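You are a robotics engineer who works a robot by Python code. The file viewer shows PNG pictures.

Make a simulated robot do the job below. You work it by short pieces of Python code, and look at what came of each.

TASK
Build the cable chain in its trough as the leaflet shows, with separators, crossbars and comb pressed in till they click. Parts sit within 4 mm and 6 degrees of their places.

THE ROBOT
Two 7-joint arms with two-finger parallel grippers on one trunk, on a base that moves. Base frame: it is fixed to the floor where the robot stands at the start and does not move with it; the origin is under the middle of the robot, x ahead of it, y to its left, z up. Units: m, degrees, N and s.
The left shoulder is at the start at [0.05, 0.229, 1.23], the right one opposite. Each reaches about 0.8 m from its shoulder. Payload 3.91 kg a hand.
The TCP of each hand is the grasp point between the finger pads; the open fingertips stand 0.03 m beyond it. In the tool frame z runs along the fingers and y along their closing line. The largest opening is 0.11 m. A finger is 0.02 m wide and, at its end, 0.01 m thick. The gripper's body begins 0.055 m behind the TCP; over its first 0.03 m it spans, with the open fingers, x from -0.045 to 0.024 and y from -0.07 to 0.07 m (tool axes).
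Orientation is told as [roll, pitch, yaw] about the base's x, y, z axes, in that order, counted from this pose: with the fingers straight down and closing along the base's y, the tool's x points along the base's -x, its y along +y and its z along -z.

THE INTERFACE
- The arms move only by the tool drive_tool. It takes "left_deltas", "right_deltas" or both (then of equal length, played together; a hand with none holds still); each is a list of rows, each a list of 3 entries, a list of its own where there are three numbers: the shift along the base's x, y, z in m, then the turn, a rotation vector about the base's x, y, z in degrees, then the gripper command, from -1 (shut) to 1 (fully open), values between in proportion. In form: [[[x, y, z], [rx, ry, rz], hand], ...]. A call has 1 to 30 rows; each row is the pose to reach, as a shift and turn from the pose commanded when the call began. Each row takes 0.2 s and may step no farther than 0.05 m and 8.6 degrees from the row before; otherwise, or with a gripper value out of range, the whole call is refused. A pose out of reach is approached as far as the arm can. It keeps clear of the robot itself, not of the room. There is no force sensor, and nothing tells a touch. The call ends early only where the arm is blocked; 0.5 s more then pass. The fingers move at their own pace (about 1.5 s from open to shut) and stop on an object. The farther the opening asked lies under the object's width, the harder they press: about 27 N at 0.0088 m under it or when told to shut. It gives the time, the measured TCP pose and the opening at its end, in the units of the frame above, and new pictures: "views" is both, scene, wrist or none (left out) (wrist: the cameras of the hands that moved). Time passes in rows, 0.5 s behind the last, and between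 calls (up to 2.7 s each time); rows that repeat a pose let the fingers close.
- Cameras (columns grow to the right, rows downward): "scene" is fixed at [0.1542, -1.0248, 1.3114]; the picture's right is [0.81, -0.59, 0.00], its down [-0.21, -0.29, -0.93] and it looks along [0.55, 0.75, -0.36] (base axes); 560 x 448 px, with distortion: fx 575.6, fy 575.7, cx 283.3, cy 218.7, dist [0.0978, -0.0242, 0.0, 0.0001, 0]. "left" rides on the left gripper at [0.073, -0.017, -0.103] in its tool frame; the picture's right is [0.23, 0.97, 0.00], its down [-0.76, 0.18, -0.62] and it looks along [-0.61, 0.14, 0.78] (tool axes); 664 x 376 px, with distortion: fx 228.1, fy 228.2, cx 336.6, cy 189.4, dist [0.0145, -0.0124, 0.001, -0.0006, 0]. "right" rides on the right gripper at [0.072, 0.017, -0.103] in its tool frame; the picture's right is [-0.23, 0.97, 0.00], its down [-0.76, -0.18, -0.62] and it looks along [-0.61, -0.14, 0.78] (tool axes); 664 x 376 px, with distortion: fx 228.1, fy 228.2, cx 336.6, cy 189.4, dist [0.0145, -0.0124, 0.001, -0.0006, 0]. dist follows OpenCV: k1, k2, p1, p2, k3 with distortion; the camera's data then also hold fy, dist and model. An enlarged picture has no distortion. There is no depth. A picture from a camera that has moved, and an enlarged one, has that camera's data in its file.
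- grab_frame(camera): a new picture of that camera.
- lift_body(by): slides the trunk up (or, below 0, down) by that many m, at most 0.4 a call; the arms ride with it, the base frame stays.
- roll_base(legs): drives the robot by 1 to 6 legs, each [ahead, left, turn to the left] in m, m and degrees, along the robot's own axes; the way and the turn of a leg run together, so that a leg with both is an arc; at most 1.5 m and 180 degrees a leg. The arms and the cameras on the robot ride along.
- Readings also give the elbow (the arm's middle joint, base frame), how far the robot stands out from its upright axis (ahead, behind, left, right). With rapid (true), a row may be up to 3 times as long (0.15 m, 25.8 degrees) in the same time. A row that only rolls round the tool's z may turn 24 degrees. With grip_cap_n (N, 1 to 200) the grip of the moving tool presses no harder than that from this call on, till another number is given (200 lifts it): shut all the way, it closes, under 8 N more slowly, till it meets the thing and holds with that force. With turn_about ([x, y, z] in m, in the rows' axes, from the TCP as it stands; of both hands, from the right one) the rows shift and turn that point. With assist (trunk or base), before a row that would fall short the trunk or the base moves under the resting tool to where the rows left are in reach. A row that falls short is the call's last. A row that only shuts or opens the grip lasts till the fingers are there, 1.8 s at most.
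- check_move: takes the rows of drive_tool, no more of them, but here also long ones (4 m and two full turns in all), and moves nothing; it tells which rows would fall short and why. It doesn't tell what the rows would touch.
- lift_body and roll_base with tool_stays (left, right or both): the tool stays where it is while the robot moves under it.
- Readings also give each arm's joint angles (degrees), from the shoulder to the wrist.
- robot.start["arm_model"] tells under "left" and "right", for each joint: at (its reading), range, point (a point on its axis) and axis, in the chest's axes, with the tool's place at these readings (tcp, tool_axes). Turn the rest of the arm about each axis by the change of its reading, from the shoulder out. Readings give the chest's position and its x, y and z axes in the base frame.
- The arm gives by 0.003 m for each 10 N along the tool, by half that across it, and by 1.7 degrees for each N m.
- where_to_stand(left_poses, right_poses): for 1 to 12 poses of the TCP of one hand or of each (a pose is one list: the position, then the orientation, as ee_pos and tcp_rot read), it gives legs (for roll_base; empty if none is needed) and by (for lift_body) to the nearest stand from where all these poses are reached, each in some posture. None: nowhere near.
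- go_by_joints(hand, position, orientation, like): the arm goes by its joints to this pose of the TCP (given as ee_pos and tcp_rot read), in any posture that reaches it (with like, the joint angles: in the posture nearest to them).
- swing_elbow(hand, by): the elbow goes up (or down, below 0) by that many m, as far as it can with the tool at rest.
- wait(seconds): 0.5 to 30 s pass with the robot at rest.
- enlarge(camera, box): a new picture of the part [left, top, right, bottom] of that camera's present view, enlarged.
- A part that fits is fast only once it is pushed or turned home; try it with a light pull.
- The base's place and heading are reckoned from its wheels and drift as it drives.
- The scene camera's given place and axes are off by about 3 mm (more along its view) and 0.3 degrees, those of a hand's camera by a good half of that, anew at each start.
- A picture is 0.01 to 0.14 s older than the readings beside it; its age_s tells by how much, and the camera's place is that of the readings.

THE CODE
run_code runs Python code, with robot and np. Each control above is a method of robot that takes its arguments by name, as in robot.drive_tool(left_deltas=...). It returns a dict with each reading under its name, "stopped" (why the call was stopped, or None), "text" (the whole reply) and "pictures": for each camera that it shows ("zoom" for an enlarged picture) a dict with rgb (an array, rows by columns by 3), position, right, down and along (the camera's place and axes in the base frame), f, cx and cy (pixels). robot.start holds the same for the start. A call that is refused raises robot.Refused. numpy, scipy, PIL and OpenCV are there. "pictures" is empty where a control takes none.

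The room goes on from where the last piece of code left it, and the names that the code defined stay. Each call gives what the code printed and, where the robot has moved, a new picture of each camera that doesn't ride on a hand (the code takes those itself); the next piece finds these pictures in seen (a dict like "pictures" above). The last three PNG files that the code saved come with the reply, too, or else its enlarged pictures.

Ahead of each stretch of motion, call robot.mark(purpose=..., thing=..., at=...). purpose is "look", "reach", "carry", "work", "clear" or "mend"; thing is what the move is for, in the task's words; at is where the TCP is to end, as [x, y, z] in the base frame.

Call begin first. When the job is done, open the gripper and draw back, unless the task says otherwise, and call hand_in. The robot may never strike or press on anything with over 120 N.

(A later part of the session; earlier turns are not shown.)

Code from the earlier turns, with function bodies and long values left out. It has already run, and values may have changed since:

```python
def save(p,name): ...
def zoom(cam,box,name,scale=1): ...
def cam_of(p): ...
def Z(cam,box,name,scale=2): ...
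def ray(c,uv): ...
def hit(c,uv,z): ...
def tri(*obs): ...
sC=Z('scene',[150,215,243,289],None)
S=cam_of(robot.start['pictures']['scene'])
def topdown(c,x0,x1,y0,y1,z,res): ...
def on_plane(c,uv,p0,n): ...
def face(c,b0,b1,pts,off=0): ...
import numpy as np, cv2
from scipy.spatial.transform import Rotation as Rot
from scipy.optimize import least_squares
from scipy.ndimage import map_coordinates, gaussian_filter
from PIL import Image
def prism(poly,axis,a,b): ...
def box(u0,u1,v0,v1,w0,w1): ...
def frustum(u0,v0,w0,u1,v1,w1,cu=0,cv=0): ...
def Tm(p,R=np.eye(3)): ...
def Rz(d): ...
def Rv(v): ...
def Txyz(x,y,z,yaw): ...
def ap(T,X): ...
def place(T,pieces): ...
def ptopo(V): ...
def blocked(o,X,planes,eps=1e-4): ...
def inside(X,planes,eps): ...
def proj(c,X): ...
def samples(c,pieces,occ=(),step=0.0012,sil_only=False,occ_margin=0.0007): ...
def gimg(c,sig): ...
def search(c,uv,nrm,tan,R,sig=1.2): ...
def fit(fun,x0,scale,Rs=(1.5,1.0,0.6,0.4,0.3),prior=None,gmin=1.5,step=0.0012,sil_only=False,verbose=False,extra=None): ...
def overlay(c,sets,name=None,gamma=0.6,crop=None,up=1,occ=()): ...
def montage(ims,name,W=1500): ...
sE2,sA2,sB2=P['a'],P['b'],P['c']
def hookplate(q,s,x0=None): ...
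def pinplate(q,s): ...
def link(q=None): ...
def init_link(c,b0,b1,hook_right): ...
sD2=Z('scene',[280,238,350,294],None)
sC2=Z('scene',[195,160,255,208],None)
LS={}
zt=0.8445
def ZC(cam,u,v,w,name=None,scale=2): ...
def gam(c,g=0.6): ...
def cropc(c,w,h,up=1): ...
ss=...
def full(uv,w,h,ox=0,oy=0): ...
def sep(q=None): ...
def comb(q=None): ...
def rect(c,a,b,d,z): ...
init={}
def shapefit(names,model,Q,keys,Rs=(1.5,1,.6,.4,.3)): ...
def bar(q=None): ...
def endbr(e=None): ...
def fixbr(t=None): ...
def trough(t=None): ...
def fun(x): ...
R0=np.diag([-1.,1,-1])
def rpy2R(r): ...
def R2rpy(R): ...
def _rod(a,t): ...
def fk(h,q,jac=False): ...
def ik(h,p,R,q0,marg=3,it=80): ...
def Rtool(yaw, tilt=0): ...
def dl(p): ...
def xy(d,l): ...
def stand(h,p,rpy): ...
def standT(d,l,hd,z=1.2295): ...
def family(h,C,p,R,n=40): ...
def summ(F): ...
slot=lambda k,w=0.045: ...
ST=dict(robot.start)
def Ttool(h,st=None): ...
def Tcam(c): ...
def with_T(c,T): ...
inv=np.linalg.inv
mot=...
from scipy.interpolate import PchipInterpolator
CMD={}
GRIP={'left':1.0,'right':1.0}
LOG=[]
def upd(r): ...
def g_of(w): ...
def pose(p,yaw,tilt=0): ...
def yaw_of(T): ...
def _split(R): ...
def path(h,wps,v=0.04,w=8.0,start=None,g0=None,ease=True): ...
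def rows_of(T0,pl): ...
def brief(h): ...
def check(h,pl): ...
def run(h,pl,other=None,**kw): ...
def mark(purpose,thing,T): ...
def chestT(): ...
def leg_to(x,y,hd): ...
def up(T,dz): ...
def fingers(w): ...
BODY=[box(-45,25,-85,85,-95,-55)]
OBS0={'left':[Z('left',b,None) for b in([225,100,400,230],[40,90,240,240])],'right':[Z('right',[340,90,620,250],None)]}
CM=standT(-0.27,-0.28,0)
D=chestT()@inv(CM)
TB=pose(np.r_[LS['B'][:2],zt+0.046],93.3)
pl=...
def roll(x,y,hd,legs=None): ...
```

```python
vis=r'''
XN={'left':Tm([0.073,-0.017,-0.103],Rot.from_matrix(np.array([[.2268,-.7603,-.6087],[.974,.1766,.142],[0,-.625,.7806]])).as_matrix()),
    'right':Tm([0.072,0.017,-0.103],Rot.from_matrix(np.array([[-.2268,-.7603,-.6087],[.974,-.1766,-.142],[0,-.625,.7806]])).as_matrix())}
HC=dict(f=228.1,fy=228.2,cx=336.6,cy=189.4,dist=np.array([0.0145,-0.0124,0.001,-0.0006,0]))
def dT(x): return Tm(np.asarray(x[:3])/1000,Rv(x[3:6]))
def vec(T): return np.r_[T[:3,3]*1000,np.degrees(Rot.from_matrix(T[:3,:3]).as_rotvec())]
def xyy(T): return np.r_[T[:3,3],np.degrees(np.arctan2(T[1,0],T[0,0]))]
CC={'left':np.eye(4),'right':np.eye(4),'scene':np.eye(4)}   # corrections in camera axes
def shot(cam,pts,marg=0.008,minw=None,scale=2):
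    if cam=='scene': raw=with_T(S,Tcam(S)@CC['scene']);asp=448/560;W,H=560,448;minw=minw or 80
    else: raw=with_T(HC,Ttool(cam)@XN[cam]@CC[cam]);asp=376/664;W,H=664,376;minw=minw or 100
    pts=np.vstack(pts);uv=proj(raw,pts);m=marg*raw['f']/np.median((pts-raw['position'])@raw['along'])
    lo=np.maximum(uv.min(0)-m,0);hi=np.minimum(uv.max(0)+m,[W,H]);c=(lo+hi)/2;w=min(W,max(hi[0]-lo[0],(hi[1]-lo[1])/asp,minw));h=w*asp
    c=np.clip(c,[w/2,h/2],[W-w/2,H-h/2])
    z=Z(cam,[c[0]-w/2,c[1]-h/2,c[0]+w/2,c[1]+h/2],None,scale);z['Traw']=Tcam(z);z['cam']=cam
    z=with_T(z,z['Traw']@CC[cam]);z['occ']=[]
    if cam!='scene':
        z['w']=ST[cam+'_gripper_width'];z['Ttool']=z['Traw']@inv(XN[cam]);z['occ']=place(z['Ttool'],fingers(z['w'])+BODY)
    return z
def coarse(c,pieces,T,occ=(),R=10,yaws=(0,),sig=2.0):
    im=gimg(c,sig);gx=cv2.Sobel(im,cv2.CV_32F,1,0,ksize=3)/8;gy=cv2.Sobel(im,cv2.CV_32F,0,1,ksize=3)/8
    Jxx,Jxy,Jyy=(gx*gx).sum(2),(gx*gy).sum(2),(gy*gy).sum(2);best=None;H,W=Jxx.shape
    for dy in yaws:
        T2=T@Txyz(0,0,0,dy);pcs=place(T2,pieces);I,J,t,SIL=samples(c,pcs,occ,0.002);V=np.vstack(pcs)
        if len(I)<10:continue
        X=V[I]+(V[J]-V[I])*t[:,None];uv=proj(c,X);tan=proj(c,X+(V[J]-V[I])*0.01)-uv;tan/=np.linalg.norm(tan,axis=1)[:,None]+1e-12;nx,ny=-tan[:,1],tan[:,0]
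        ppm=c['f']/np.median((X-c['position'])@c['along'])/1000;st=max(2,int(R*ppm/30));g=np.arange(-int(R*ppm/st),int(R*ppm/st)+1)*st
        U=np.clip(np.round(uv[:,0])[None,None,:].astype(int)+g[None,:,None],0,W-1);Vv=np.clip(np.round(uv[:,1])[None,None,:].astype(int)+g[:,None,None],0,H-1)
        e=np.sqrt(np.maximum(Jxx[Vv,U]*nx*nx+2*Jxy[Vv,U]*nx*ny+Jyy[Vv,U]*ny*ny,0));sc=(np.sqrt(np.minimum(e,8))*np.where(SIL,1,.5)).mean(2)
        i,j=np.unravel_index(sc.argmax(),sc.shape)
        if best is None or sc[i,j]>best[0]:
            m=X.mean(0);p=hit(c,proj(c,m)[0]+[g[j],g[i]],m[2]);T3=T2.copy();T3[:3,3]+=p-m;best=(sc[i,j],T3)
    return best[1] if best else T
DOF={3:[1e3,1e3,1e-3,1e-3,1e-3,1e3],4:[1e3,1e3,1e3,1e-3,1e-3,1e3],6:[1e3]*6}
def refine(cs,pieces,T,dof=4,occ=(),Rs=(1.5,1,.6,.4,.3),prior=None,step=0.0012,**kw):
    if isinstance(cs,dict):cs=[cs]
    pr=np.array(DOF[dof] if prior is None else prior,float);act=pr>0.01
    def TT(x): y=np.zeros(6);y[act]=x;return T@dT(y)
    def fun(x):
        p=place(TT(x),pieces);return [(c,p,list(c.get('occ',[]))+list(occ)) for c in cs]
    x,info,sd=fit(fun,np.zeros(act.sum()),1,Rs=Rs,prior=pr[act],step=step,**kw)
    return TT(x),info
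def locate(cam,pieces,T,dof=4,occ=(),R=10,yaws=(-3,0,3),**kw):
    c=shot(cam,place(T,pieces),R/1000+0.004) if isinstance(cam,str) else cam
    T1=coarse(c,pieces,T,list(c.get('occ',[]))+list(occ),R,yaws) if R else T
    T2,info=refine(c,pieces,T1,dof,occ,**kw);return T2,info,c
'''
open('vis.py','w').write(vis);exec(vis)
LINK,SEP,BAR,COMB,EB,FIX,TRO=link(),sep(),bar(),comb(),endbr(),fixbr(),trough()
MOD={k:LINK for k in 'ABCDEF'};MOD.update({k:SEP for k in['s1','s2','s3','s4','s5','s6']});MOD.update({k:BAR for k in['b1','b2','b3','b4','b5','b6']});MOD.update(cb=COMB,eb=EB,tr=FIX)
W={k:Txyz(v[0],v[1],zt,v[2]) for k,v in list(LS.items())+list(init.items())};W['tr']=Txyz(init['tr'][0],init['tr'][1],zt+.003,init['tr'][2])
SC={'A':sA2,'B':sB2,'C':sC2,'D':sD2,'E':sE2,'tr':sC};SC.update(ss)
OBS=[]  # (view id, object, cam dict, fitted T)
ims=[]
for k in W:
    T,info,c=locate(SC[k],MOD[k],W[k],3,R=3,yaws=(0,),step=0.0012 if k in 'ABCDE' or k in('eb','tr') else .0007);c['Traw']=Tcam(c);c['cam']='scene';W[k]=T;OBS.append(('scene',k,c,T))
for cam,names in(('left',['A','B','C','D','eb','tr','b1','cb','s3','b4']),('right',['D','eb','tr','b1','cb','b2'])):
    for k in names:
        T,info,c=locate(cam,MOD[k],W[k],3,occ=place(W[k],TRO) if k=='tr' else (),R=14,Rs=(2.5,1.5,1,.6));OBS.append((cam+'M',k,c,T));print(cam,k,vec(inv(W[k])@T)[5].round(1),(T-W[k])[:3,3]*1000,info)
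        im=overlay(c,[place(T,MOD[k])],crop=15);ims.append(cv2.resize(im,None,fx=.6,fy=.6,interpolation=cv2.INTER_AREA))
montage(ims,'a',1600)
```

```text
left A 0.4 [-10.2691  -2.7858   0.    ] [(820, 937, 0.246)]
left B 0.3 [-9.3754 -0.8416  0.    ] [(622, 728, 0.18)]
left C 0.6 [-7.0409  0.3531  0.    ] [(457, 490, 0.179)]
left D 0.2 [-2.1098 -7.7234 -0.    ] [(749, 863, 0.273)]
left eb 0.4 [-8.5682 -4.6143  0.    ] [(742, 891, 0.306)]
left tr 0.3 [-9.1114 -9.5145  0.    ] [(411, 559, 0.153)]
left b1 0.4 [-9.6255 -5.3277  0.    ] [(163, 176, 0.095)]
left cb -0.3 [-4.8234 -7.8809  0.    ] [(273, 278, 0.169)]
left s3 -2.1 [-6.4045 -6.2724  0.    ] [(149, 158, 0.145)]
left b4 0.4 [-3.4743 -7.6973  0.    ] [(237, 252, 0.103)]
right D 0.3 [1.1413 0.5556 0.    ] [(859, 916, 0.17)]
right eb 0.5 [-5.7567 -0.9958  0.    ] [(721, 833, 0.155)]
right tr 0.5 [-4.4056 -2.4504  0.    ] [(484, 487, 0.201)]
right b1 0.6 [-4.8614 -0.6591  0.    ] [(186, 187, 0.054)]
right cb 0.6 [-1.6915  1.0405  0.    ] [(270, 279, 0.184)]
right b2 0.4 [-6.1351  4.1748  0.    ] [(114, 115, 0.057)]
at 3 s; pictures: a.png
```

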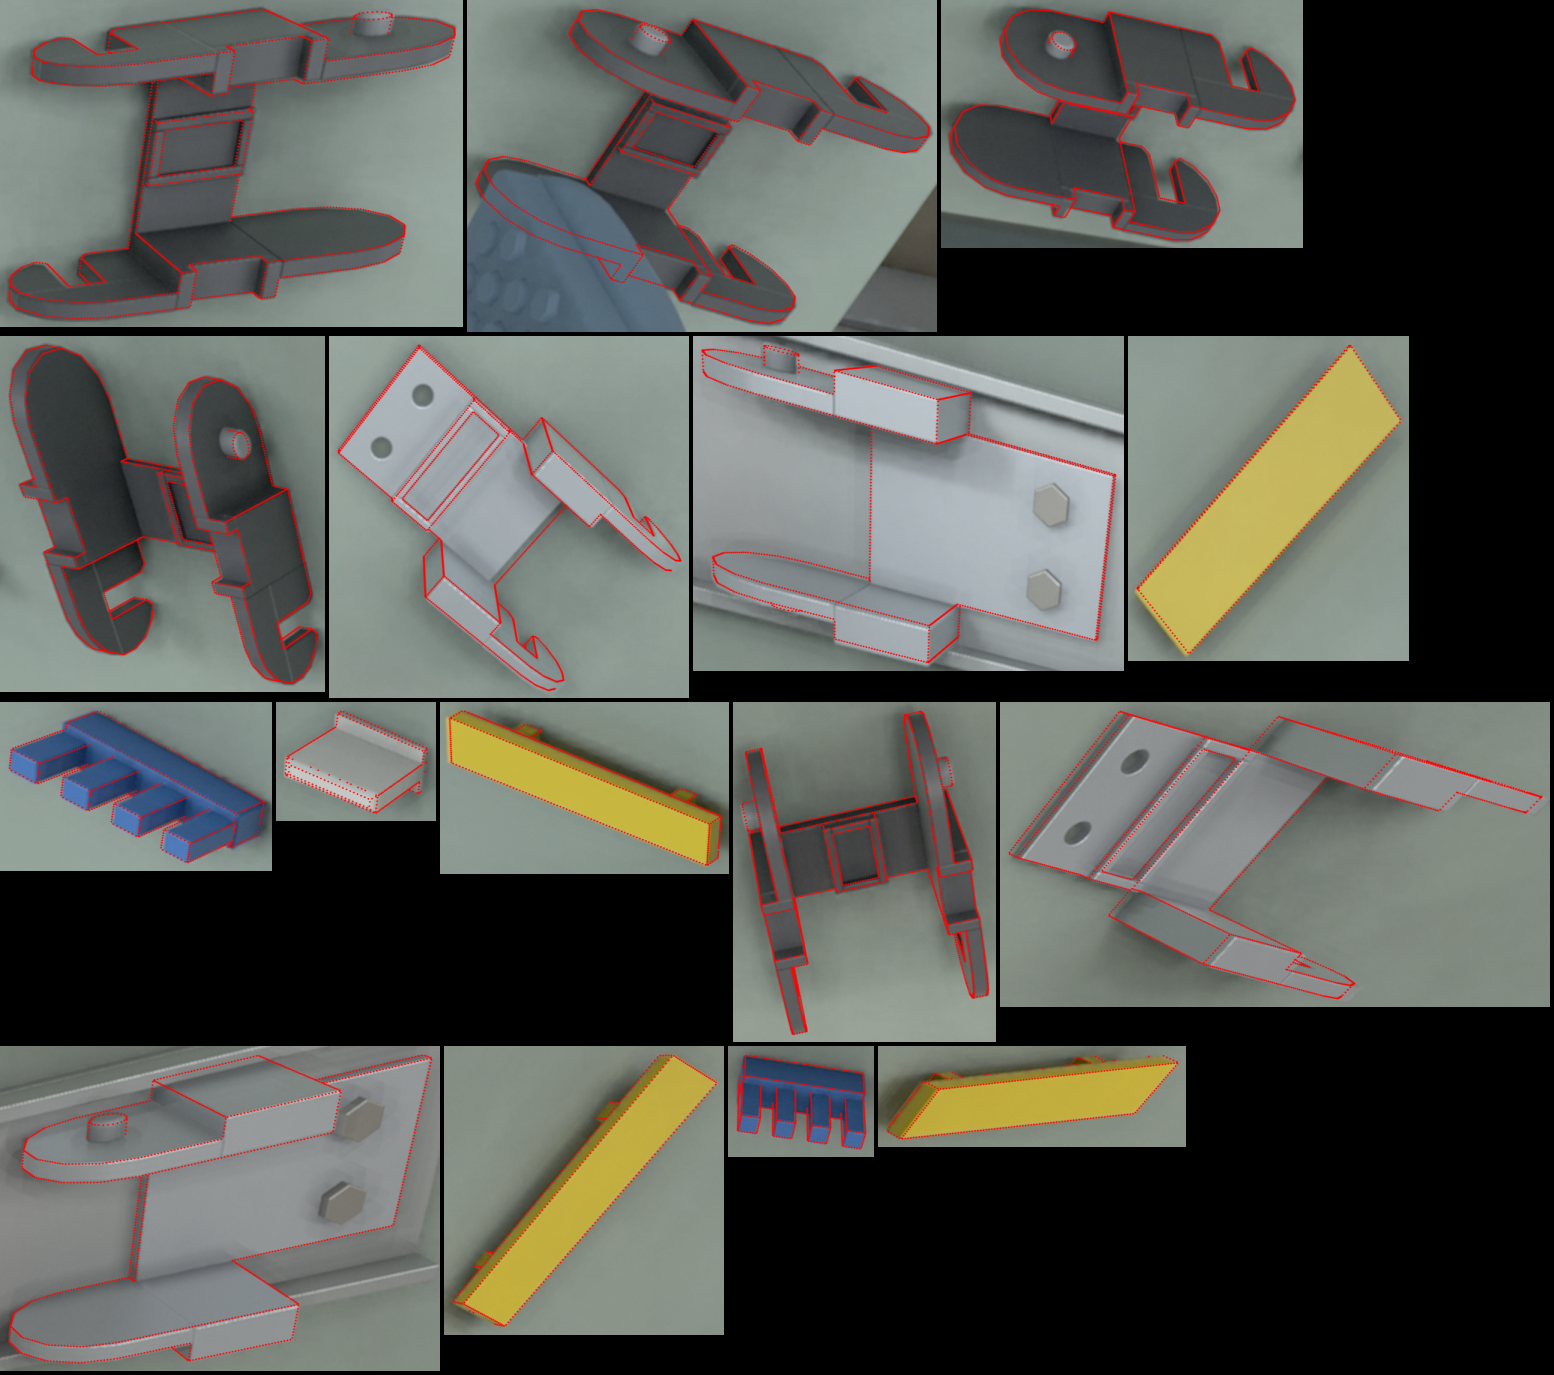

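```python
for c in OBS0['left']+OBS0['right']:
    cam='left' if any(c is x for x in OBS0['left']) else 'right';c['cam']=cam;c['Traw']=Tcam(c);c['occ']=place(c['Traw']@inv(XN[cam]),fingers(.116)+BODY)
for c,names in((OBS0['left'][0],['A','B','b2','s1','eb']),(OBS0['left'][1],['tr','cb','s3','b1']),(OBS0['right'][0],['A','s1'])):
    for k in names:
        T,info,_=locate(c,MOD[k],W[k],3,occ=place(W[k],TRO) if k=='tr' else (),R=16,Rs=(2.5,1.5,1,.6));OBS.append((c['cam']+'0',k,c,T));print(c['cam'],k,vec(inv(W[k])@T)[5].round(1),(T-W[k])[:3,3]*1000,info)
def pseudo(view,k,c,T):
    if view!='scene':
        d=T[:3,3]-c['position'];T=T.copy();T[:3,3]-=d*0.006/abs(d[2])*(T[2,3]<0.848)
        T,info=refine(c,MOD[k],T,4,occ=place(T,TRO) if k=='tr' else (),Rs=(1,.6,.4))
    else: T,info=refine(c,MOD[k],T,4,Rs=(.4,.3))
    V=np.vstack(MOD[k]);lo,hi=V.min(0),V.max(0);pts=np.array([[x,y,z] for x in(lo[0],hi[0]) for y in(lo[1],hi[1]) for z in(lo[2],hi[2])])
    Xc=ap(inv(Tcam(c))@T,pts);return dict(view=view,k=k,pts=pts,xy=Xc[:,:2]/Xc[:,2:],Traw=c['Traw'],dist=np.linalg.norm(Xc.mean(0)),T=T,info=info)
PS=[pseudo(*o) for o in OBS]
for p in PS: print(p['view'],p['k'],xyy(p['T']),p['info'])
def BA(PS,W,z0=0.85):
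    ks=sorted({p['k'] for p in PS});vs=sorted({p['view'] for p in PS});n=len(ks)
    def unpack(x):
        Wn={k:Txyz(x[3*i]/1000,x[3*i+1]/1000,x[-2]/1000+(.003 if k=='tr' else 0),x[3*i+2]) for i,k in enumerate(ks)}
        o=3*n;V={v:x[o+6*i:o+6*i+6] for i,v in enumerate(vs)};o+=6*len(vs);return Wn,V,{'left':x[o:o+6],'right':x[o+6:o+12],'scene':np.zeros(6)},x[-1]
    def res(x):
        Wn,V,H,s=unpack(x);out=[]
        for p in PS:
            cam=p['view'][:4].replace('righ','right').replace('scen','scene');Xc=ap(inv(p['Traw']@dT(V[p['view']])@dT(H[cam]))@Wn[p['k']],p['pts']*(1+s/100))
            out.append(((Xc[:,:2]/Xc[:,2:]-p['xy'])*p['dist']*1000/0.4).ravel())
        for v in vs: out.append(V[v]/(np.array([3,3,5,.3,.3,.3]) if v=='scene' else np.array([.8,.8,.8,.08,.08,.08]) if v[-1]=='0' else np.array([2,2,2,.15,.15,.15])))
        out+=[H['left']/[1.5,1.5,2,.17,.17,.17],H['right']/[1.5,1.5,2,.17,.17,.17],[s/2]];return np.concatenate(out)
    x0=np.r_[np.concatenate([xyy(W[k])[[0,1,3]]*[1000,1000,1] for k in ks]),np.zeros(6*len(vs)+12),z0*1000,0]
    sol=least_squares(res,x0,loss='soft_l1');sd=np.sqrt(np.diag(inv(sol.jac.T@sol.jac)));print('rms',np.sqrt(np.mean(sol.fun**2)),'z',sol.x[-2],'scale%',sol.x[-1],sd[-2:]);return unpack(sol.x)
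Wn,V,H,s=BA(PS,W);print(V,H)
for k in Wn:print(k,xyy(Wn[k]),dl(Wn[k][:3,3]))
```

```text
left A 0.3 [-5.5141 -9.1778  0.    ] [(894, 929, 0.31)]
left B 0.2 [-4.0069 -7.3903  0.    ] [(810, 852, 0.261)]
left b2 0.0 [0. 0. 0.] [(0, 0, None)]
left s1 0.6 [-6.0688 -6.1953  0.    ] [(127, 141, 0.196)]
left eb 0.1 [ -4.3527 -10.3119   0.    ] [(589, 629, 0.33)]
left tr 0.3 [ -5.7219 -10.7591   0.    ] [(264, 425, 0.43)]
left cb -0.0 [0. 0. 0.] [(0, 0, None)]
left s3 -2.8 [ -2.4481 -13.828    0.    ] [(115, 130, 0.216)]
left b1 0.2 [ -4.2002 -12.3787   0.    ] [(95, 107, 0.047)]
right A 0.2 [-5.2551 -3.4344  0.    ] [(395, 402, 0.247)]
right s1 -0.1 [-5.7228 -2.091   0.    ] [(141, 156, 0.19)]
scene A [  0.5383   0.1408   0.8448 118.5327] [(748, 764, 0.09)]
scene B [  0.6535   0.2131   0.8452 -86.6139] [(814, 852, 0.114)]
scene D [   0.7349   -0.3144    0.8464 -169.5289] [(404, 780, 0.093)]
scene E [  1.0234  -0.4319   0.8455 118.2059] [(643, 682, 0.113)]
scene C [  0.8598   0.1868   0.8454 -85.241 ] [(425, 752, 0.086)]
scene s1 [  0.4772   0.2339   0.8448 101.2636] [(134, 165, 0.07)]
scene s3 [ 0.7065 -0.2229  0.8397 88.5763] [(148, 165, 0.067)]
scene s4 [ 0.9684 -0.3444  0.8455 66.5693] [(148, 172, 0.048)]
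scene s5 [  1.0532  -0.3397   0.8439 119.9457] [(134, 157, 0.047)]
scene b1 [ 0.5226 -0.04    0.8455 64.9554] [(234, 245, 0.057)]
scene b2 [0.7524 0.1942 0.8463 3.2143] [(267, 285, 0.034)]
scene b3 [ 0.7279 -0.163   0.8461 46.958 ] [(241, 255, 0.064)]
scene b4 [  0.9221  -0.4512   0.8465 -12.6739] [(234, 237, 0.031)]
scene cb [  0.7808  -0.4009   0.8469 -16.1952] [(265, 273, 0.082)]
scene eb [   0.6299    0.0124    0.8452 -108.3699] [(743, 798, 0.09)]
scene tr [  0.5948  -0.1575   0.848  -81.9151] [(485, 574, 0.119)]
leftM A [  0.528    0.1357   0.8501 119.0153] [(852, 937, 0.132)]
leftM B [  0.6434   0.2107   0.8496 -86.1852] [(654, 728, 0.11)]
leftM C [  0.8511   0.187    0.8484 -84.9631] [(466, 490, 0.118)]
leftM D [   0.7328   -0.3162    0.8492 -169.4335] [(813, 863, 0.113)]
leftM eb [   0.6204    0.0087    0.8509 -108.1587] [(808, 891, 0.15)]
leftM tr [  0.5853  -0.1647   0.8536 -81.4257] [(525, 566, 0.121)]
leftM b1 [ 0.5141 -0.0437  0.8499 65.4271] [(176, 176, 0.075)]
leftM cb [  0.7775  -0.4032   0.8473 -16.165 ] [(263, 293, 0.106)]
leftM s3 [ 0.6907 -0.2349  0.8522 87.1144] [(122, 151, 0.101)]
leftM b4 [  0.9161  -0.4515   0.8503 -12.3306] [(248, 254, 0.047)]
rightM D [   0.7377   -0.311     0.8456 -169.216 ] [(832, 916, 0.127)]
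rightM eb [   0.6242    0.0111    0.8459 -107.8639] [(729, 833, 0.133)]
rightM tr [  0.5901  -0.1602   0.8498 -81.51  ] [(350, 375, 0.091)]
rightM b1 [ 0.5183 -0.0403  0.8465 65.6138] [(142, 147, 0.015)]
rightM cb [  0.7847  -0.3966   0.8419 -15.3548] [(269, 297, 0.126)]
rightM b2 [0.7458 0.197  0.8484 3.6799] [(141, 145, 0.067)]
left0 A [  0.5309   0.1322   0.8485 118.8673] [(904, 929, 0.185)]
left0 B [  0.6483   0.2072   0.8468 -86.4558] [(810, 852, 0.2)]
left0 b2 [0.7486 0.198  0.8505 3.2287] [(0, 0, None)]
left0 s1 [  0.4689   0.2268   0.8501 102.5005] [(150, 160, 0.187)]
left0 eb [   0.6227    0.005     0.8489 -108.3461] [(592, 626, 0.198)]
left0 tr [  0.585   -0.1634   0.8543 -81.79  ] [(282, 439, 0.187)]
left0 cb [  0.7776  -0.3901   0.8505 -15.9856] [(0, 0, None)]
left0 s3 [ 0.7031 -0.2504  0.8393 84.2545] [(129, 145, 0.194)]
left0 b1 [ 0.5136 -0.0445  0.8582 65.2303] [(83, 97, 0.03)]
right0 A [  0.5354   0.1405   0.8419 118.836 ] [(401, 408, 0.197)]
right0 s1 [  0.4682   0.2268   0.8499 100.9191] [(131, 156, 0.15)]
rms 3.450440874919778 z 855.9637244926654 scale% -2.1207511764291036 [3.4405 0.7072]
{'left0': array([ 1.432 ,  0.13  ,  0.8533,  0.0724, -0.452 , -0.042 ]), 'leftM': array([-7.8969, -3.4715, -3.4136, -0.2346,  0.8718,  0.0442]), 'right0': array([-1.0061,  0.4141, -0.1058,  0.0065, -0.0127,  0.0544]), 'rightM': array([ 1.8517, -4.5236, -1.0476, -0.1769,  0.0645, -0.0521]), 'scene': array([ 1.8084, -2.5769, 10.7402,  0.1094, -0.4946, -0.1448])} {'left': array([ 3.7867, -0.5474,  4.868 ,  0.088 , -0.8267, -0.1569]), 'right': array([-4.9026,  0.2726, -2.6087, -0.1632,  0.0198,  0.2472]), 'scene': array([0., 0., 0., 0., 0., 0.])}
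A [  0.5277   0.1271   0.856  118.8454] [0.0964 0.0504]
B [  0.6401   0.1998   0.856  -86.1242] [0.2181 0.1062]
C [  0.8428   0.177    0.856  -84.7984] [0.4154 0.0546]
D [   0.7281   -0.3144    0.856  -169.3625] [ 0.2317 -0.4153]
E [  1.0068  -0.4288   0.856  118.6591] [ 0.4912 -0.5684]
b1 [ 0.5143 -0.0489  0.856  65.5054] [ 0.058  -0.1219]
b2 [0.7405 0.1891 0.856  3.9318] [0.3159 0.0813]
b3 [ 0.7168 -0.1667  0.856  47.4225] [ 0.2416 -0.2675]
b4 [  0.9092  -0.4476   0.856  -12.2536] [ 0.3919 -0.573 ]
cb [  0.7718  -0.398    0.856  -15.8618] [ 0.2629 -0.5043]
eb [   0.6182    0.0021    0.856  -108.0167] [ 0.1682 -0.0863]
s1 [  0.4679   0.22     0.856  101.45  ] [0.0505 0.1508]
s3 [ 0.6883 -0.2373  0.856  87.6323] [ 0.2033 -0.3333]
s4 [ 0.9525 -0.3436  0.856  67.0493] [ 0.4496 -0.4762]
s5 [  1.0326  -0.3405   0.856  120.3592] [ 0.5293 -0.4846]
tr [  0.5841  -0.1667   0.859  -81.4906] [ 0.1103 -0.2485]
at 3 s; pictures: none, as the robot has not moved
```

```python
T,info,c=locate(sD2,LINK,Txyz(0.7412,-0.3106,zt,-169.7),3,R=3,yaws=(0,));print(info);W['D']=T
PS=[p for p in PS if p['info'][0][0]>50 and not(p['view']=='scene' and p['k']=='D') and not(p['k']=='s3' and p['view']!='scene')]+[pseudo('scene','D',sD2,T)]
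Wn,V,H,s=BA(PS,W);print(V,H)
for k in Wn:print(k,xyy(Wn[k]),dl(Wn[k][:3,3]))
```

```text
[(753, 780, 0.116)]
rms 1.0910436227256215 z 852.2401374331814 scale% -1.3721143483582845 [2.5599 0.4785]
{'left0': array([ 0.6884,  0.0655,  0.1958,  0.009 , -0.0907, -0.0565]), 'leftM': array([-2.4001, -1.155 ,  0.5506, -0.0713,  0.1549,  0.1034]), 'right0': array([-0.7456,  0.4119, -0.2152, -0.0162,  0.0092,  0.0134]), 'rightM': array([ 1.5504, -2.6757, -0.2567, -0.0177, -0.0776,  0.0448]), 'scene': array([ 0.7771, -0.7447,  6.7121,  0.1158, -0.3566, -0.0971])} {'left': array([ 1.27  , -0.3382,  3.2878, -0.0437, -0.2131, -0.1217]), 'right': array([-2.1427,  0.4001, -2.4745, -0.1134, -0.0493,  0.1558]), 'scene': array([0., 0., 0., 0., 0., 0.])}
A [  0.5301   0.132    0.8522 118.8928] [0.0996 0.0549]
B [  0.6439   0.2056   0.8522 -86.2412] [0.2227 0.1114]
C [  0.8479   0.1819   0.8522 -84.9314] [0.4212 0.0588]
D [   0.7317   -0.3132    0.8522 -169.468 ] [ 0.2354 -0.4146]
E [  1.0117  -0.4293   0.8522 118.5176] [ 0.4959 -0.5695]
b1 [ 0.5164 -0.0449  0.8522 65.4155] [ 0.0607 -0.1183]
b2 [0.7438 0.1922 0.8522 3.7296] [0.3197 0.0839]
b3 [ 0.72   -0.1644  0.8522 47.2901] [ 0.2451 -0.2656]
b4 [  0.9136  -0.4479   0.8522 -12.3874] [ 0.3962 -0.5739]
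cb [  0.7747  -0.3977   0.8522 -15.9019] [ 0.2659 -0.5044]
eb [   0.6213    0.0062    0.8522 -108.1427] [ 0.1718 -0.0827]
s1 [  0.4695   0.2253   0.8522 101.5855] [0.0529 0.1558]
s3 [ 0.6916 -0.235   0.8522 88.6937] [ 0.2069 -0.3315]
s4 [ 0.9572 -0.3432  0.8522 66.908 ] [ 0.4543 -0.4765]
s5 [  1.0379  -0.3403   0.8522 120.2189] [ 0.5346 -0.4852]
tr [  0.5867  -0.1636   0.8552 -81.6294] [ 0.1133 -0.2458]
at 3 s; pictures: none, as the robot has not moved
```

```python
ft={}
for h in('left','right'):
    for s_ in(1,-1):
        ft[h,s_]=shot(h,[ap(Ttool(h),np.array([[-.01,s_*.055,.03],[.01,s_*.067,.005]]))],0.005,minw=110)
def g2(c):return ((c['img']/255.)**.6*255).astype('uint8')[:,264:1064]
montage([g2(ft['left',-1]),g2(ft['left',1])],'a',1700);montage([g2(ft['right',-1]),g2(ft['right',1])],'b',1700)
```

```text
at 3 s; pictures: a.png, b.png
```

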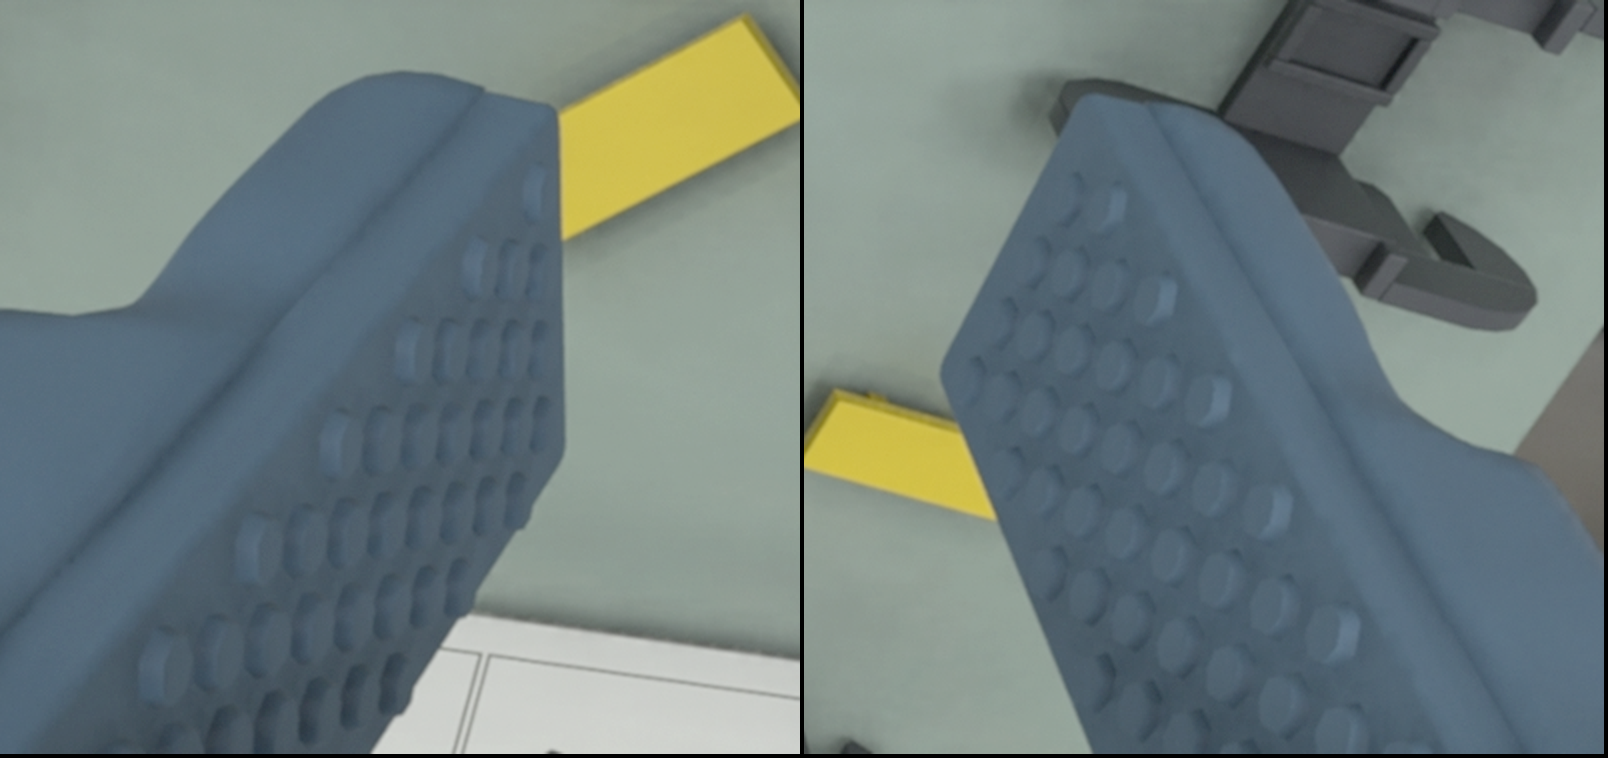

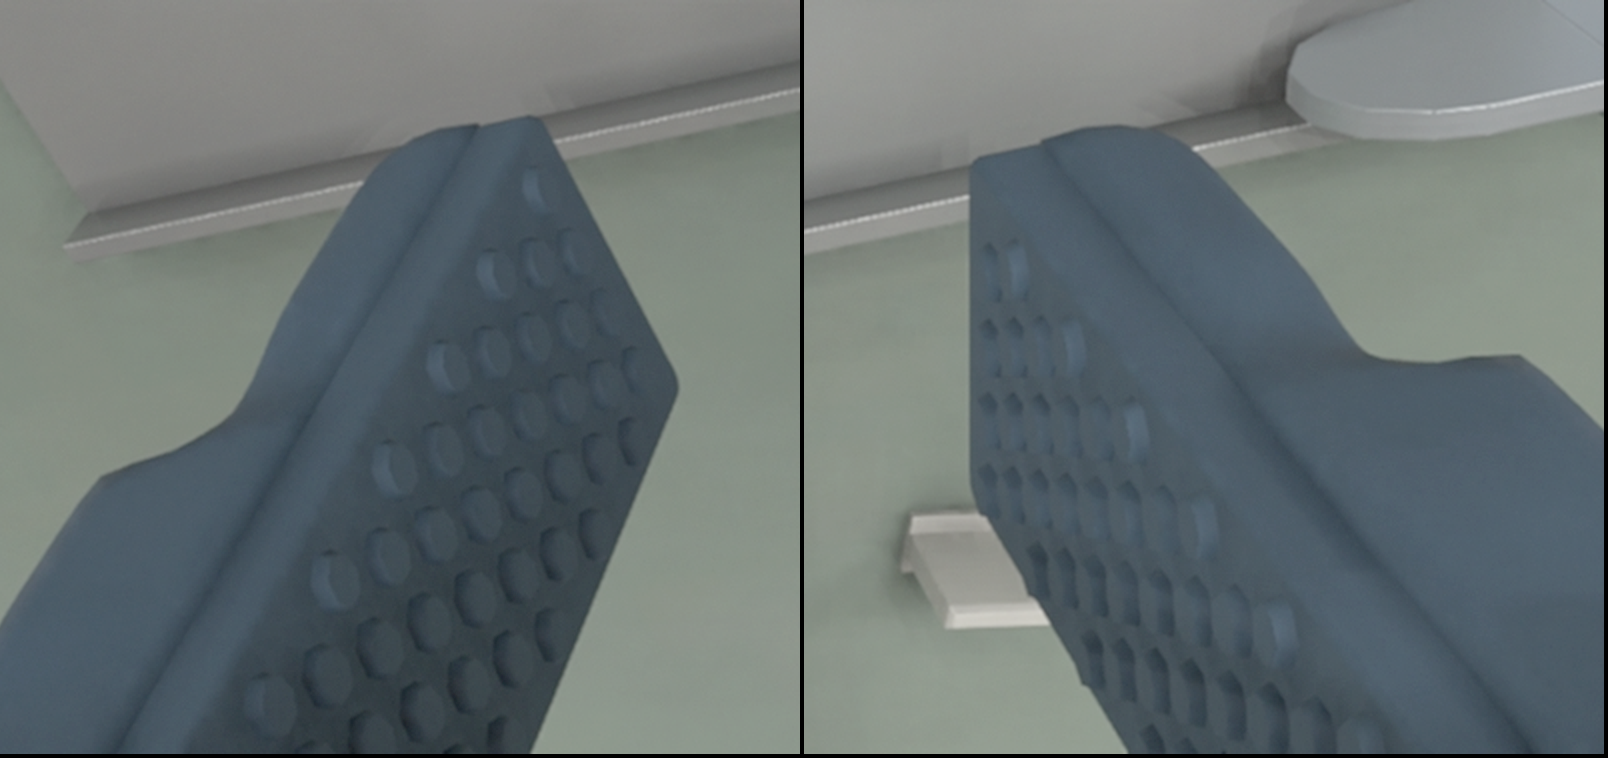

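```python
cor={('left',-1):[(558,104),(566,457)],('left',1):[(1083-804,90),(938-804,373)],('right',-1):[(539,113),(681,388)],('right',1):[(971-804,160),(970-804,492)]}
FP={}
for h in('left','right'):
    FP[h]=[]
    for s_ in(1,-1):
        c=ft[h,s_]
        for sx,uv in zip((1,-1),cor[h,s_]): FP[h].append((sx,s_,np.array([(uv[0]+264-c['cx'])/c['f'],(uv[1]-c['cy'])/c['f']])))
    def res(x):
        X=XN[h]@dT(np.r_[x[:3],x[4:7]]);return np.r_[np.concatenate([((lambda q:q[:2]/q[2])(ap(inv(X),np.array([sx*x[3],sy*55.5,30])/1000))-xy_)*150/.1 for sx,sy,xy_ in FP[h]]),x[4:7]/.17]
    sol=least_squares(res,[0,0,0,9.5,0,0,0]);print(h,sol.x,sol.fun.round(1),(XN[h]@dT(np.r_[sol.x[:3],sol.x[4:]]))[:3,3]*1000)
```

```text
left [ 2.2958 -0.2742  3.0065  9.7384  0.0515 -0.0164 -0.0806] [ 1.1 -0.1 -1.1 -0.2  0.3  0.6 -0.4 -0.3  0.3 -0.1 -0.5] [  71.8988  -14.3859 -100.4823]
right [-0.9713 -0.87   -2.9124  9.679   0.0516  0.027   0.1466] [-0.2 -0.2  0.2  0.6 -0.5  0.6  0.4 -1.   0.3  0.2  0.9] [  74.6545   16.621  -104.7299]
at 3 s; pictures: none, as the robot has not moved
```

```python
H0={'left':np.array([2.2958,-0.2742,3.0065,0.0515,-0.0164,-0.0806]),'right':np.array([-0.9713,-0.87,-2.9124,0.0516,0.027,0.1466])}
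def BA(PS,W,z0=0.85,ssc=2):
    ks=sorted({p['k'] for p in PS});vs=sorted({p['view'] for p in PS});n=len(ks)
    def unpack(x):
        Wn={k:Txyz(x[3*i]/1000,x[3*i+1]/1000,x[-2]/1000+(.003 if k=='tr' else 0),x[3*i+2]) for i,k in enumerate(ks)}
        o=3*n;V={v:x[o+6*i:o+6*i+6] for i,v in enumerate(vs)};o+=6*len(vs)
        Hh={'scene':np.eye(4)}
        for j,h in enumerate(('left','right')):
            tip=Tm(ap(inv(XN[h]@dT(H0[h])),np.array([0,0,.03])));Hh[h]=dT(H0[h])@tip@dT(x[o+6*j:o+6*j+6])@inv(tip)
        return Wn,V,Hh,x[-1],x[o:o+12]
    def res(x):
        Wn,V,H,s,hx=unpack(x);out=[]
        for p in PS:
            cam=p['view'][:4].replace('righ','right').replace('scen','scene');Xc=ap(inv(p['Traw']@dT(V[p['view']])@H[cam])@Wn[p['k']],p['pts']*(1+s/100))
            out.append(((Xc[:,:2]/Xc[:,2:]-p['xy'])*p['dist']*1000/0.4).ravel())
        for v in vs: out.append(V[v]/(np.array([3,3,5,.3,.3,.3]) if v=='scene' else np.array([.8,.8,.8,.08,.08,.08])*(1 if v[-1]!='0' else 2)))
        out+=[hx/np.tile([.3,.3,.6,.17,.17,.15],2),[s/ssc]];return np.concatenate(out)
    x0=np.r_[np.concatenate([xyy(W[k])[[0,1,3]]*[1000,1000,1] for k in ks]),np.zeros(6*len(vs)+12),z0*1000,0]
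    sol=least_squares(res,x0,loss='soft_l1');sd=np.sqrt(np.diag(inv(sol.jac.T@sol.jac)));print('rms',np.sqrt(np.mean(sol.fun**2)),'z',sol.x[-2],'scale%',sol.x[-1],sd[-2:]);return unpack(sol.x)
Wn,V,H,s,hx=BA(PS,W);print(V,hx)
Wn,V,H,s,hx=BA(PS,W,ssc=.01);print(V,hx)
for h in H0:CC[h]=H[h]
CC['scene']=dT(V['scene']);W.update(Wn);zt=W['A'][2,3]
for k in('b5','s2'):pass
TB=pose(W['B'][:3,3]+[0,0,0.046],xyy(W['B'])[3]+180)
mark('reach','link',TB)
pl=path('left',[dict(T=up(TB,.2),g=g_of(.082))]);print(len(pl),check('left',pl))
r=run('left',pl,views='wrist');save(r['pictures']['left'],'left.png')
```

```text
rms 1.0858187994521142 z 850.7881991985105 scale% -0.8176529020630721 [1.6812 0.3791]
{'left0': array([ 3.7732,  0.0282, -0.4231,  0.0194, -0.3002, -0.1478]), 'leftM': array([-1.2632,  0.0947,  0.3961, -0.0339,  0.0201,  0.0266]), 'right0': array([-1.5008,  0.8124, -1.0671, -0.0352,  0.086 , -0.0084]), 'rightM': array([ 0.4686, -0.5983, -0.1825, -0.007 , -0.0334,  0.0055]), 'scene': array([ 1.6742, -0.4898,  2.9653,  0.1151, -0.4063, -0.1126])} [-0.0438  0.0144  0.1451 -0.1279 -0.0358 -0.0021  0.0184 -0.0424 -0.2428 -0.1531 -0.075   0.0098]
rms 1.0943743180907204 z 847.5843855804854 scale% -0.0006748184889502278 [0.8183 0.01  ]
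{'left0': array([ 6.9153, -0.0755, -0.8019,  0.0225, -0.2768, -0.1412]), 'leftM': array([-0.1676,  0.8021,  0.8151, -0.0533,  0.0324,  0.0301]), 'right0': array([-1.1266, -0.0731, -1.8985,  0.012 ,  0.1051, -0.0377]), 'rightM': array([-0.1869, -0.5226, -0.084 , -0.0143, -0.0581,  0.0101]), 'scene': array([ 3.1074,  1.3185, -3.1345,  0.1146, -0.3919, -0.1106])} [ 0.0317  0.0799  0.2355 -0.1282 -0.0498  0.0026 -0.0592 -0.0655 -0.2354 -0.149  -0.0692  0.0093]
12 every row is in reach
left t=6.1 pos [0.6463 0.2134 1.0935] err [ 0.5  0.1 -0.1] [-0.18 -0.31  0.2 ] w 0.082 q [96.8, 61.7, -90.4, 84.2, -87.3, 95.7, -71.9] elb [0.3496, 0.2665, 1.2526] chest 1.2334
at 6 s; pictures: scene, left.png
```

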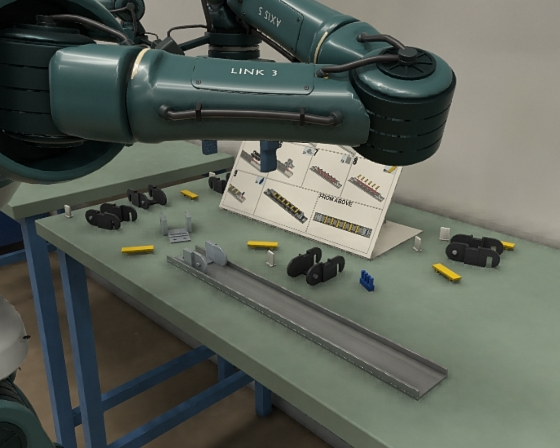

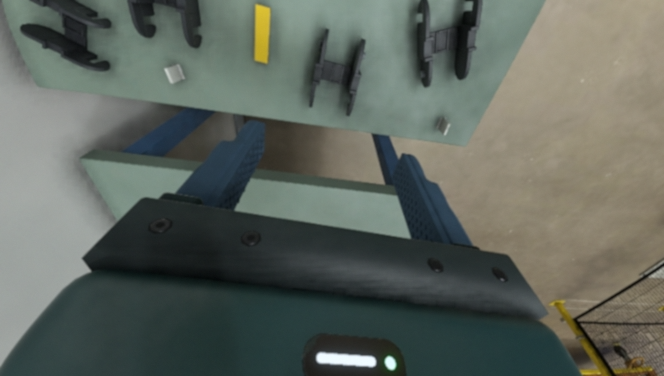

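```python
raw=cam_of(r['pictures']['left']);raw=with_T(raw,Tcam(raw)@CC['left'])
print(hit(raw,(73,28),zt+.004),hit(raw,(175,72),zt+.012))
p=hit(raw,(73,28),zt+.004);q=hit(raw,(100,68),zt+.02)-hit(raw,(25,28),zt+.02);a=np.degrees(np.arctan2(q[1],q[0]));print(a)
W['F']=Txyz(p[0],p[1],zt,a+180);p=hit(raw,(175,73),zt+.013);W['s2']=Txyz(p[0],p[1],zt,110)
ims=[]
def look(cam,k,view=None,dof=3,R=8,yaws=(0,),occ=(),show=True,Rs=(2,1.2,.8,.5,.35),store=True):
    T,info,c=locate(cam,MOD[k],W[k],dof,occ=list(occ)+(place(W[k],TRO) if k=='tr' else []),R=R,yaws=yaws,Rs=Rs,step=.0012 if len(MOD[k])>6 else .0007)
    print(k,xyy(T),'moved',((T-W[k])[:3,3]*1000).round(1),vec(inv(W[k])@T)[3:].round(2),info)
    if view: PS.append(pseudo(view,k,c,T));print('   free z',xyy(PS[-1]['T']),PS[-1]['info'])
    if store: W[k]=T
    if show: ims.append(overlay(c,[place(T,MOD[k])],crop=25,occ=c['occ']))
    return T,c
def pseudo(view,k,c,T):
    T,info=refine(c,MOD[k],T,4,occ=place(T,TRO) if k=='tr' else (),Rs=(.8,.6,.4,.3))
    V=np.vstack(MOD[k]);lo,hi=V.min(0),V.max(0);pts=np.array([[x,y,z] for x in(lo[0],hi[0]) for y in(lo[1],hi[1]) for z in(lo[2],hi[2])])
    Xc=ap(inv(Tcam(c))@T,pts);return dict(view=view,k=k,pts=pts,xy=Xc[:,:2]/Xc[:,2:],Traw=c['Traw'],dist=np.linalg.norm(Xc.mean(0)),T=T,info=info)
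for k in['B','A','b2','s1']: look('left',k,'leftM1',show=k=='B')
look('left','F',R=14,yaws=range(-12,13,3));look('left','s2',R=8,yaws=range(-40,41,8))
montage(ims,'a',1700)
```

```text
[0.9734 0.2561 0.8516] [0.8504 0.2715 0.8596]
162.39241297653666
B [  0.6444   0.2118   0.8476 -86.0806] moved [-1.4 -1.5  0. ] [0.   0.   0.12] [(902, 975, 0.183)]
   free z [  0.6443   0.2119   0.8467 -86.0755] [(907, 975, 0.171)]
A [  0.5296   0.137    0.8476 119.261 ] moved [-0.9 -1.7  0. ] [0.   0.   0.32] [(823, 901, 0.177)]
   free z [  0.5289   0.1368   0.8457 119.2666] [(810, 902, 0.103)]
b2 [0.7447 0.197  0.8476 3.6263] moved [-2.4 -2.7  0. ] [ 0.    0.   -0.13] [(295, 333, 0.105)]
   free z [0.7452 0.1973 0.8451 3.5792] [(150, 153, 0.03)]
s1 [  0.4685   0.2308   0.8476 101.136 ] moved [-0.5 -2.4  0. ] [ 0.    0.   -0.53] [(191, 233, 0.089)]
   free z [  0.4693   0.2305   0.8489 101.2527] [(124, 159, 0.062)]
F [  0.9711   0.253    0.8476 -14.8319] moved [-2.3 -3.   0. ] [0.   0.   2.78] [(756, 877, 0.142)]
s2 [  0.8512   0.2736   0.8476 108.1669] moved [1.2 1.2 0. ] [ 0.    0.   -1.83] [(245, 265, 0.068)]
at 6 s; pictures: a.png
```

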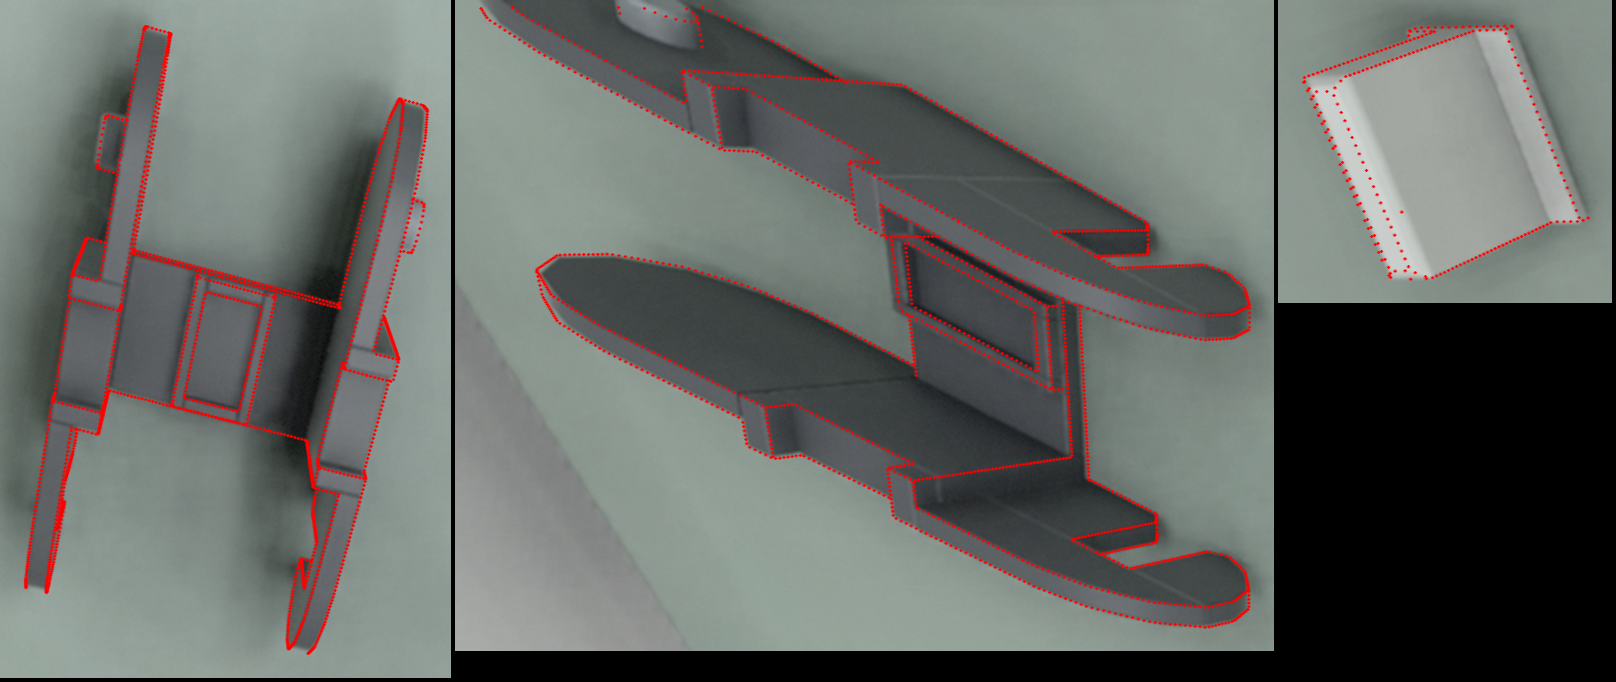

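```python
TB=pose(W['B'][:3,3]+[0,0,0.046],xyy(W['B'])[3]+180)
r=run('left',path('left',[dict(T=TB,g=g_of(.074))]),views='wrist');save(r['pictures']['left'],'left.png')
ims=[];T,c=look('left','B','leftM2',dof=4,store=False)
print('link in tool',vec(inv(c['Ttool'])@T@Tm([0,0,0],Rtool(180))))
montage(ims,'a')
sc=shot('scene',[ap(CMD['left'],np.array([[0,0,.05],[.1,0,-.25],[-.1,0,0]]))]);Image.fromarray(gam(sc,.8)).save('b.png')
```

```text
left t=7.6 pos [0.6433 0.21   0.8929] err [-1.1 -1.8 -0.7] [-0.11  0.09  0.08] w 0.0749 q [77.8, 57.8, -98.8, 79.0, -92.8, 70.1, -72.4] elb [0.3655, 0.2574, 1.1861] chest 1.2294
B [  0.6437   0.2121   0.8486 -86.2873] moved [-0.6  0.3  1.1] [ 0.    0.   -0.21] [(852, 902, 0.176)]
   free z [  0.6437   0.2121   0.8486 -86.294 ] [(846, 902, 0.174)]
link in tool [-0.401  -0.8066 46.23    0.0763 -0.2712  0.3288]
at 8 s; pictures: scene, left.png, a.png, b.png
```

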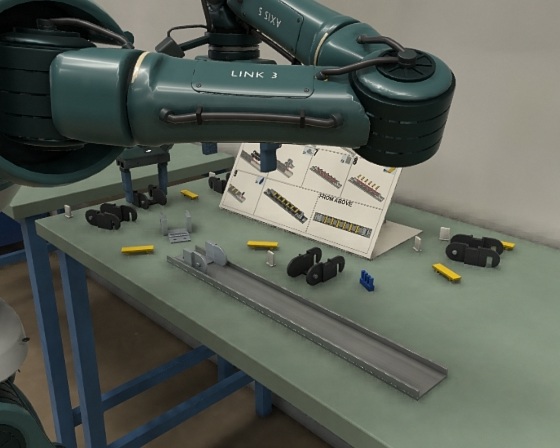

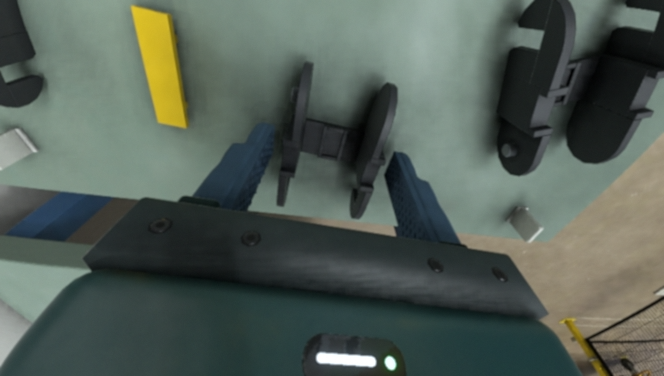

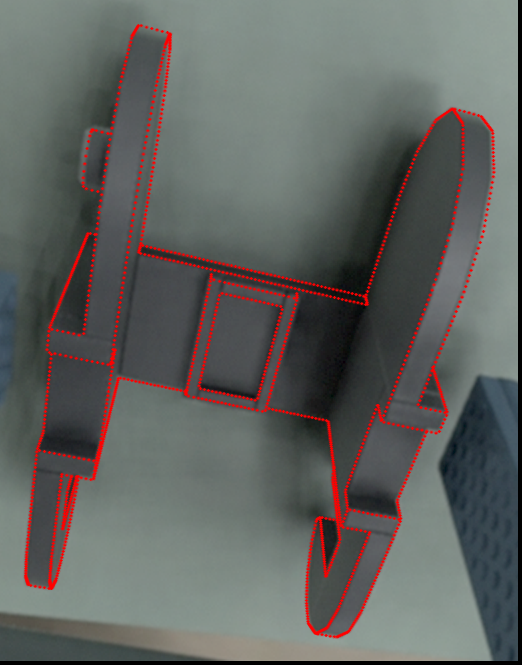

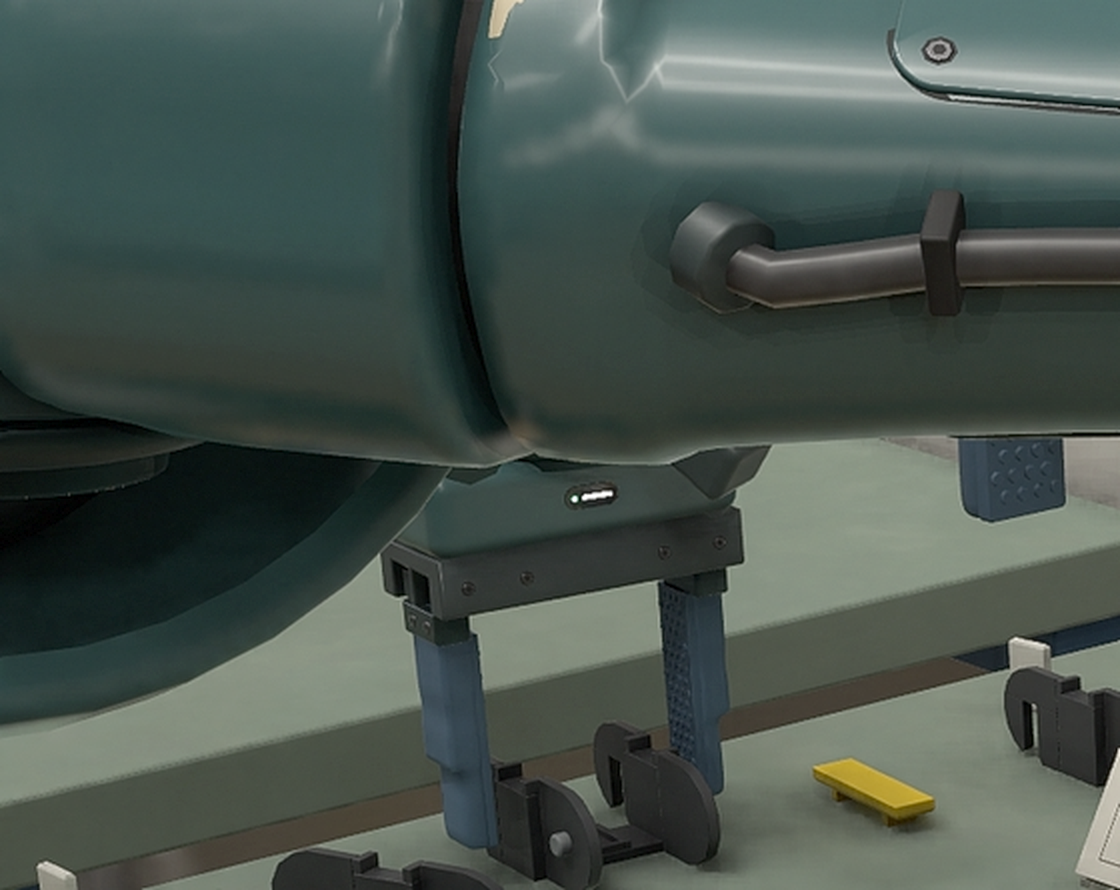

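```python
GAM=1.0
def gimg(c,sig):
    key='g%.1f_%.1f'%(sig,GAM)
    if key not in c: c[key]=cv2.GaussianBlur((c['img'].astype('float32')/255)**GAM*255,(0,0),sig)
    return c[key]
TBfit=T
cs=[shot('left',place(T,LINK),0.002),shot('left',place(T,LINK),0.002,minw=600,scale=4)]
def bias(c,pcs):
    I,J,t,SIL=samples(c,pcs,c['occ'],.0012,True);V=np.vstack(pcs);X=V[I]+(V[J]-V[I])*t[:,None];uv=proj(c,X);tan=proj(c,X+(V[J]-V[I])*0.01)-uv;tan/=np.linalg.norm(tan,axis=1)[:,None];n=np.c_[-tan[:,1],tan[:,0]]
    ppm=c['f']/np.median((X-c['position'])@c['along'])/1000;s,g=search(c,uv,n,tan,max(3,.8*ppm));im=c['img'].mean(2)
    a=map_coordinates(im,(uv+n*ppm*1.2).T[::-1],order=1);b=map_coordinates(im,(uv-n*ppm*1.2).T[::-1],order=1);ok=np.abs(a-b)>35
    return np.median((s*np.sign(a-b))[ok])/ppm,ppm
for GAM in(.6,1,1.5,2.2):
    for c in cs:
        T2,info=refine(c,LINK,T,6,Rs=(.8,.5,.4),gmin=.5);print(GAM,np.round(bias(c,place(T2,LINK)),3),vec(inv(T)@T2).round(2),info)
GAM=1.0
```

```text
0.6 [-0.074  7.088] [-0.01  0.14  0.05  0.43  0.34  0.04] [(858, 890, 0.135)]
0.6 [-0.162  6.481] [-0.14  0.24 -0.18  0.25 -0.39  0.02] [(662, 901, 0.143)]
1 [-0.059  7.09 ] [0.   0.13 0.1  0.4  0.31 0.02] [(847, 890, 0.143)]
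1 [-0.116  6.481] [-0.06  0.27 -0.02  0.3  -0.22 -0.01] [(682, 902, 0.137)]
1.5 [-0.037  7.091] [-0.02  0.13  0.15  0.34  0.27  0.03] [(830, 891, 0.149)]
1.5 [-0.059  6.493] [-0.03  0.28  0.1   0.28 -0.02  0.05] [(640, 902, 0.134)]
2.2 [-0.003  7.087] [-0.18  0.12  0.2   0.25  0.46  0.08] [(675, 891, 0.13)]
2.2 [0.005 6.501] [-0.13  0.28  0.16  0.32  0.36  0.04] [(509, 902, 0.132)]
at 8 s; pictures: 131_zoom.png, 132_zoom.png
```

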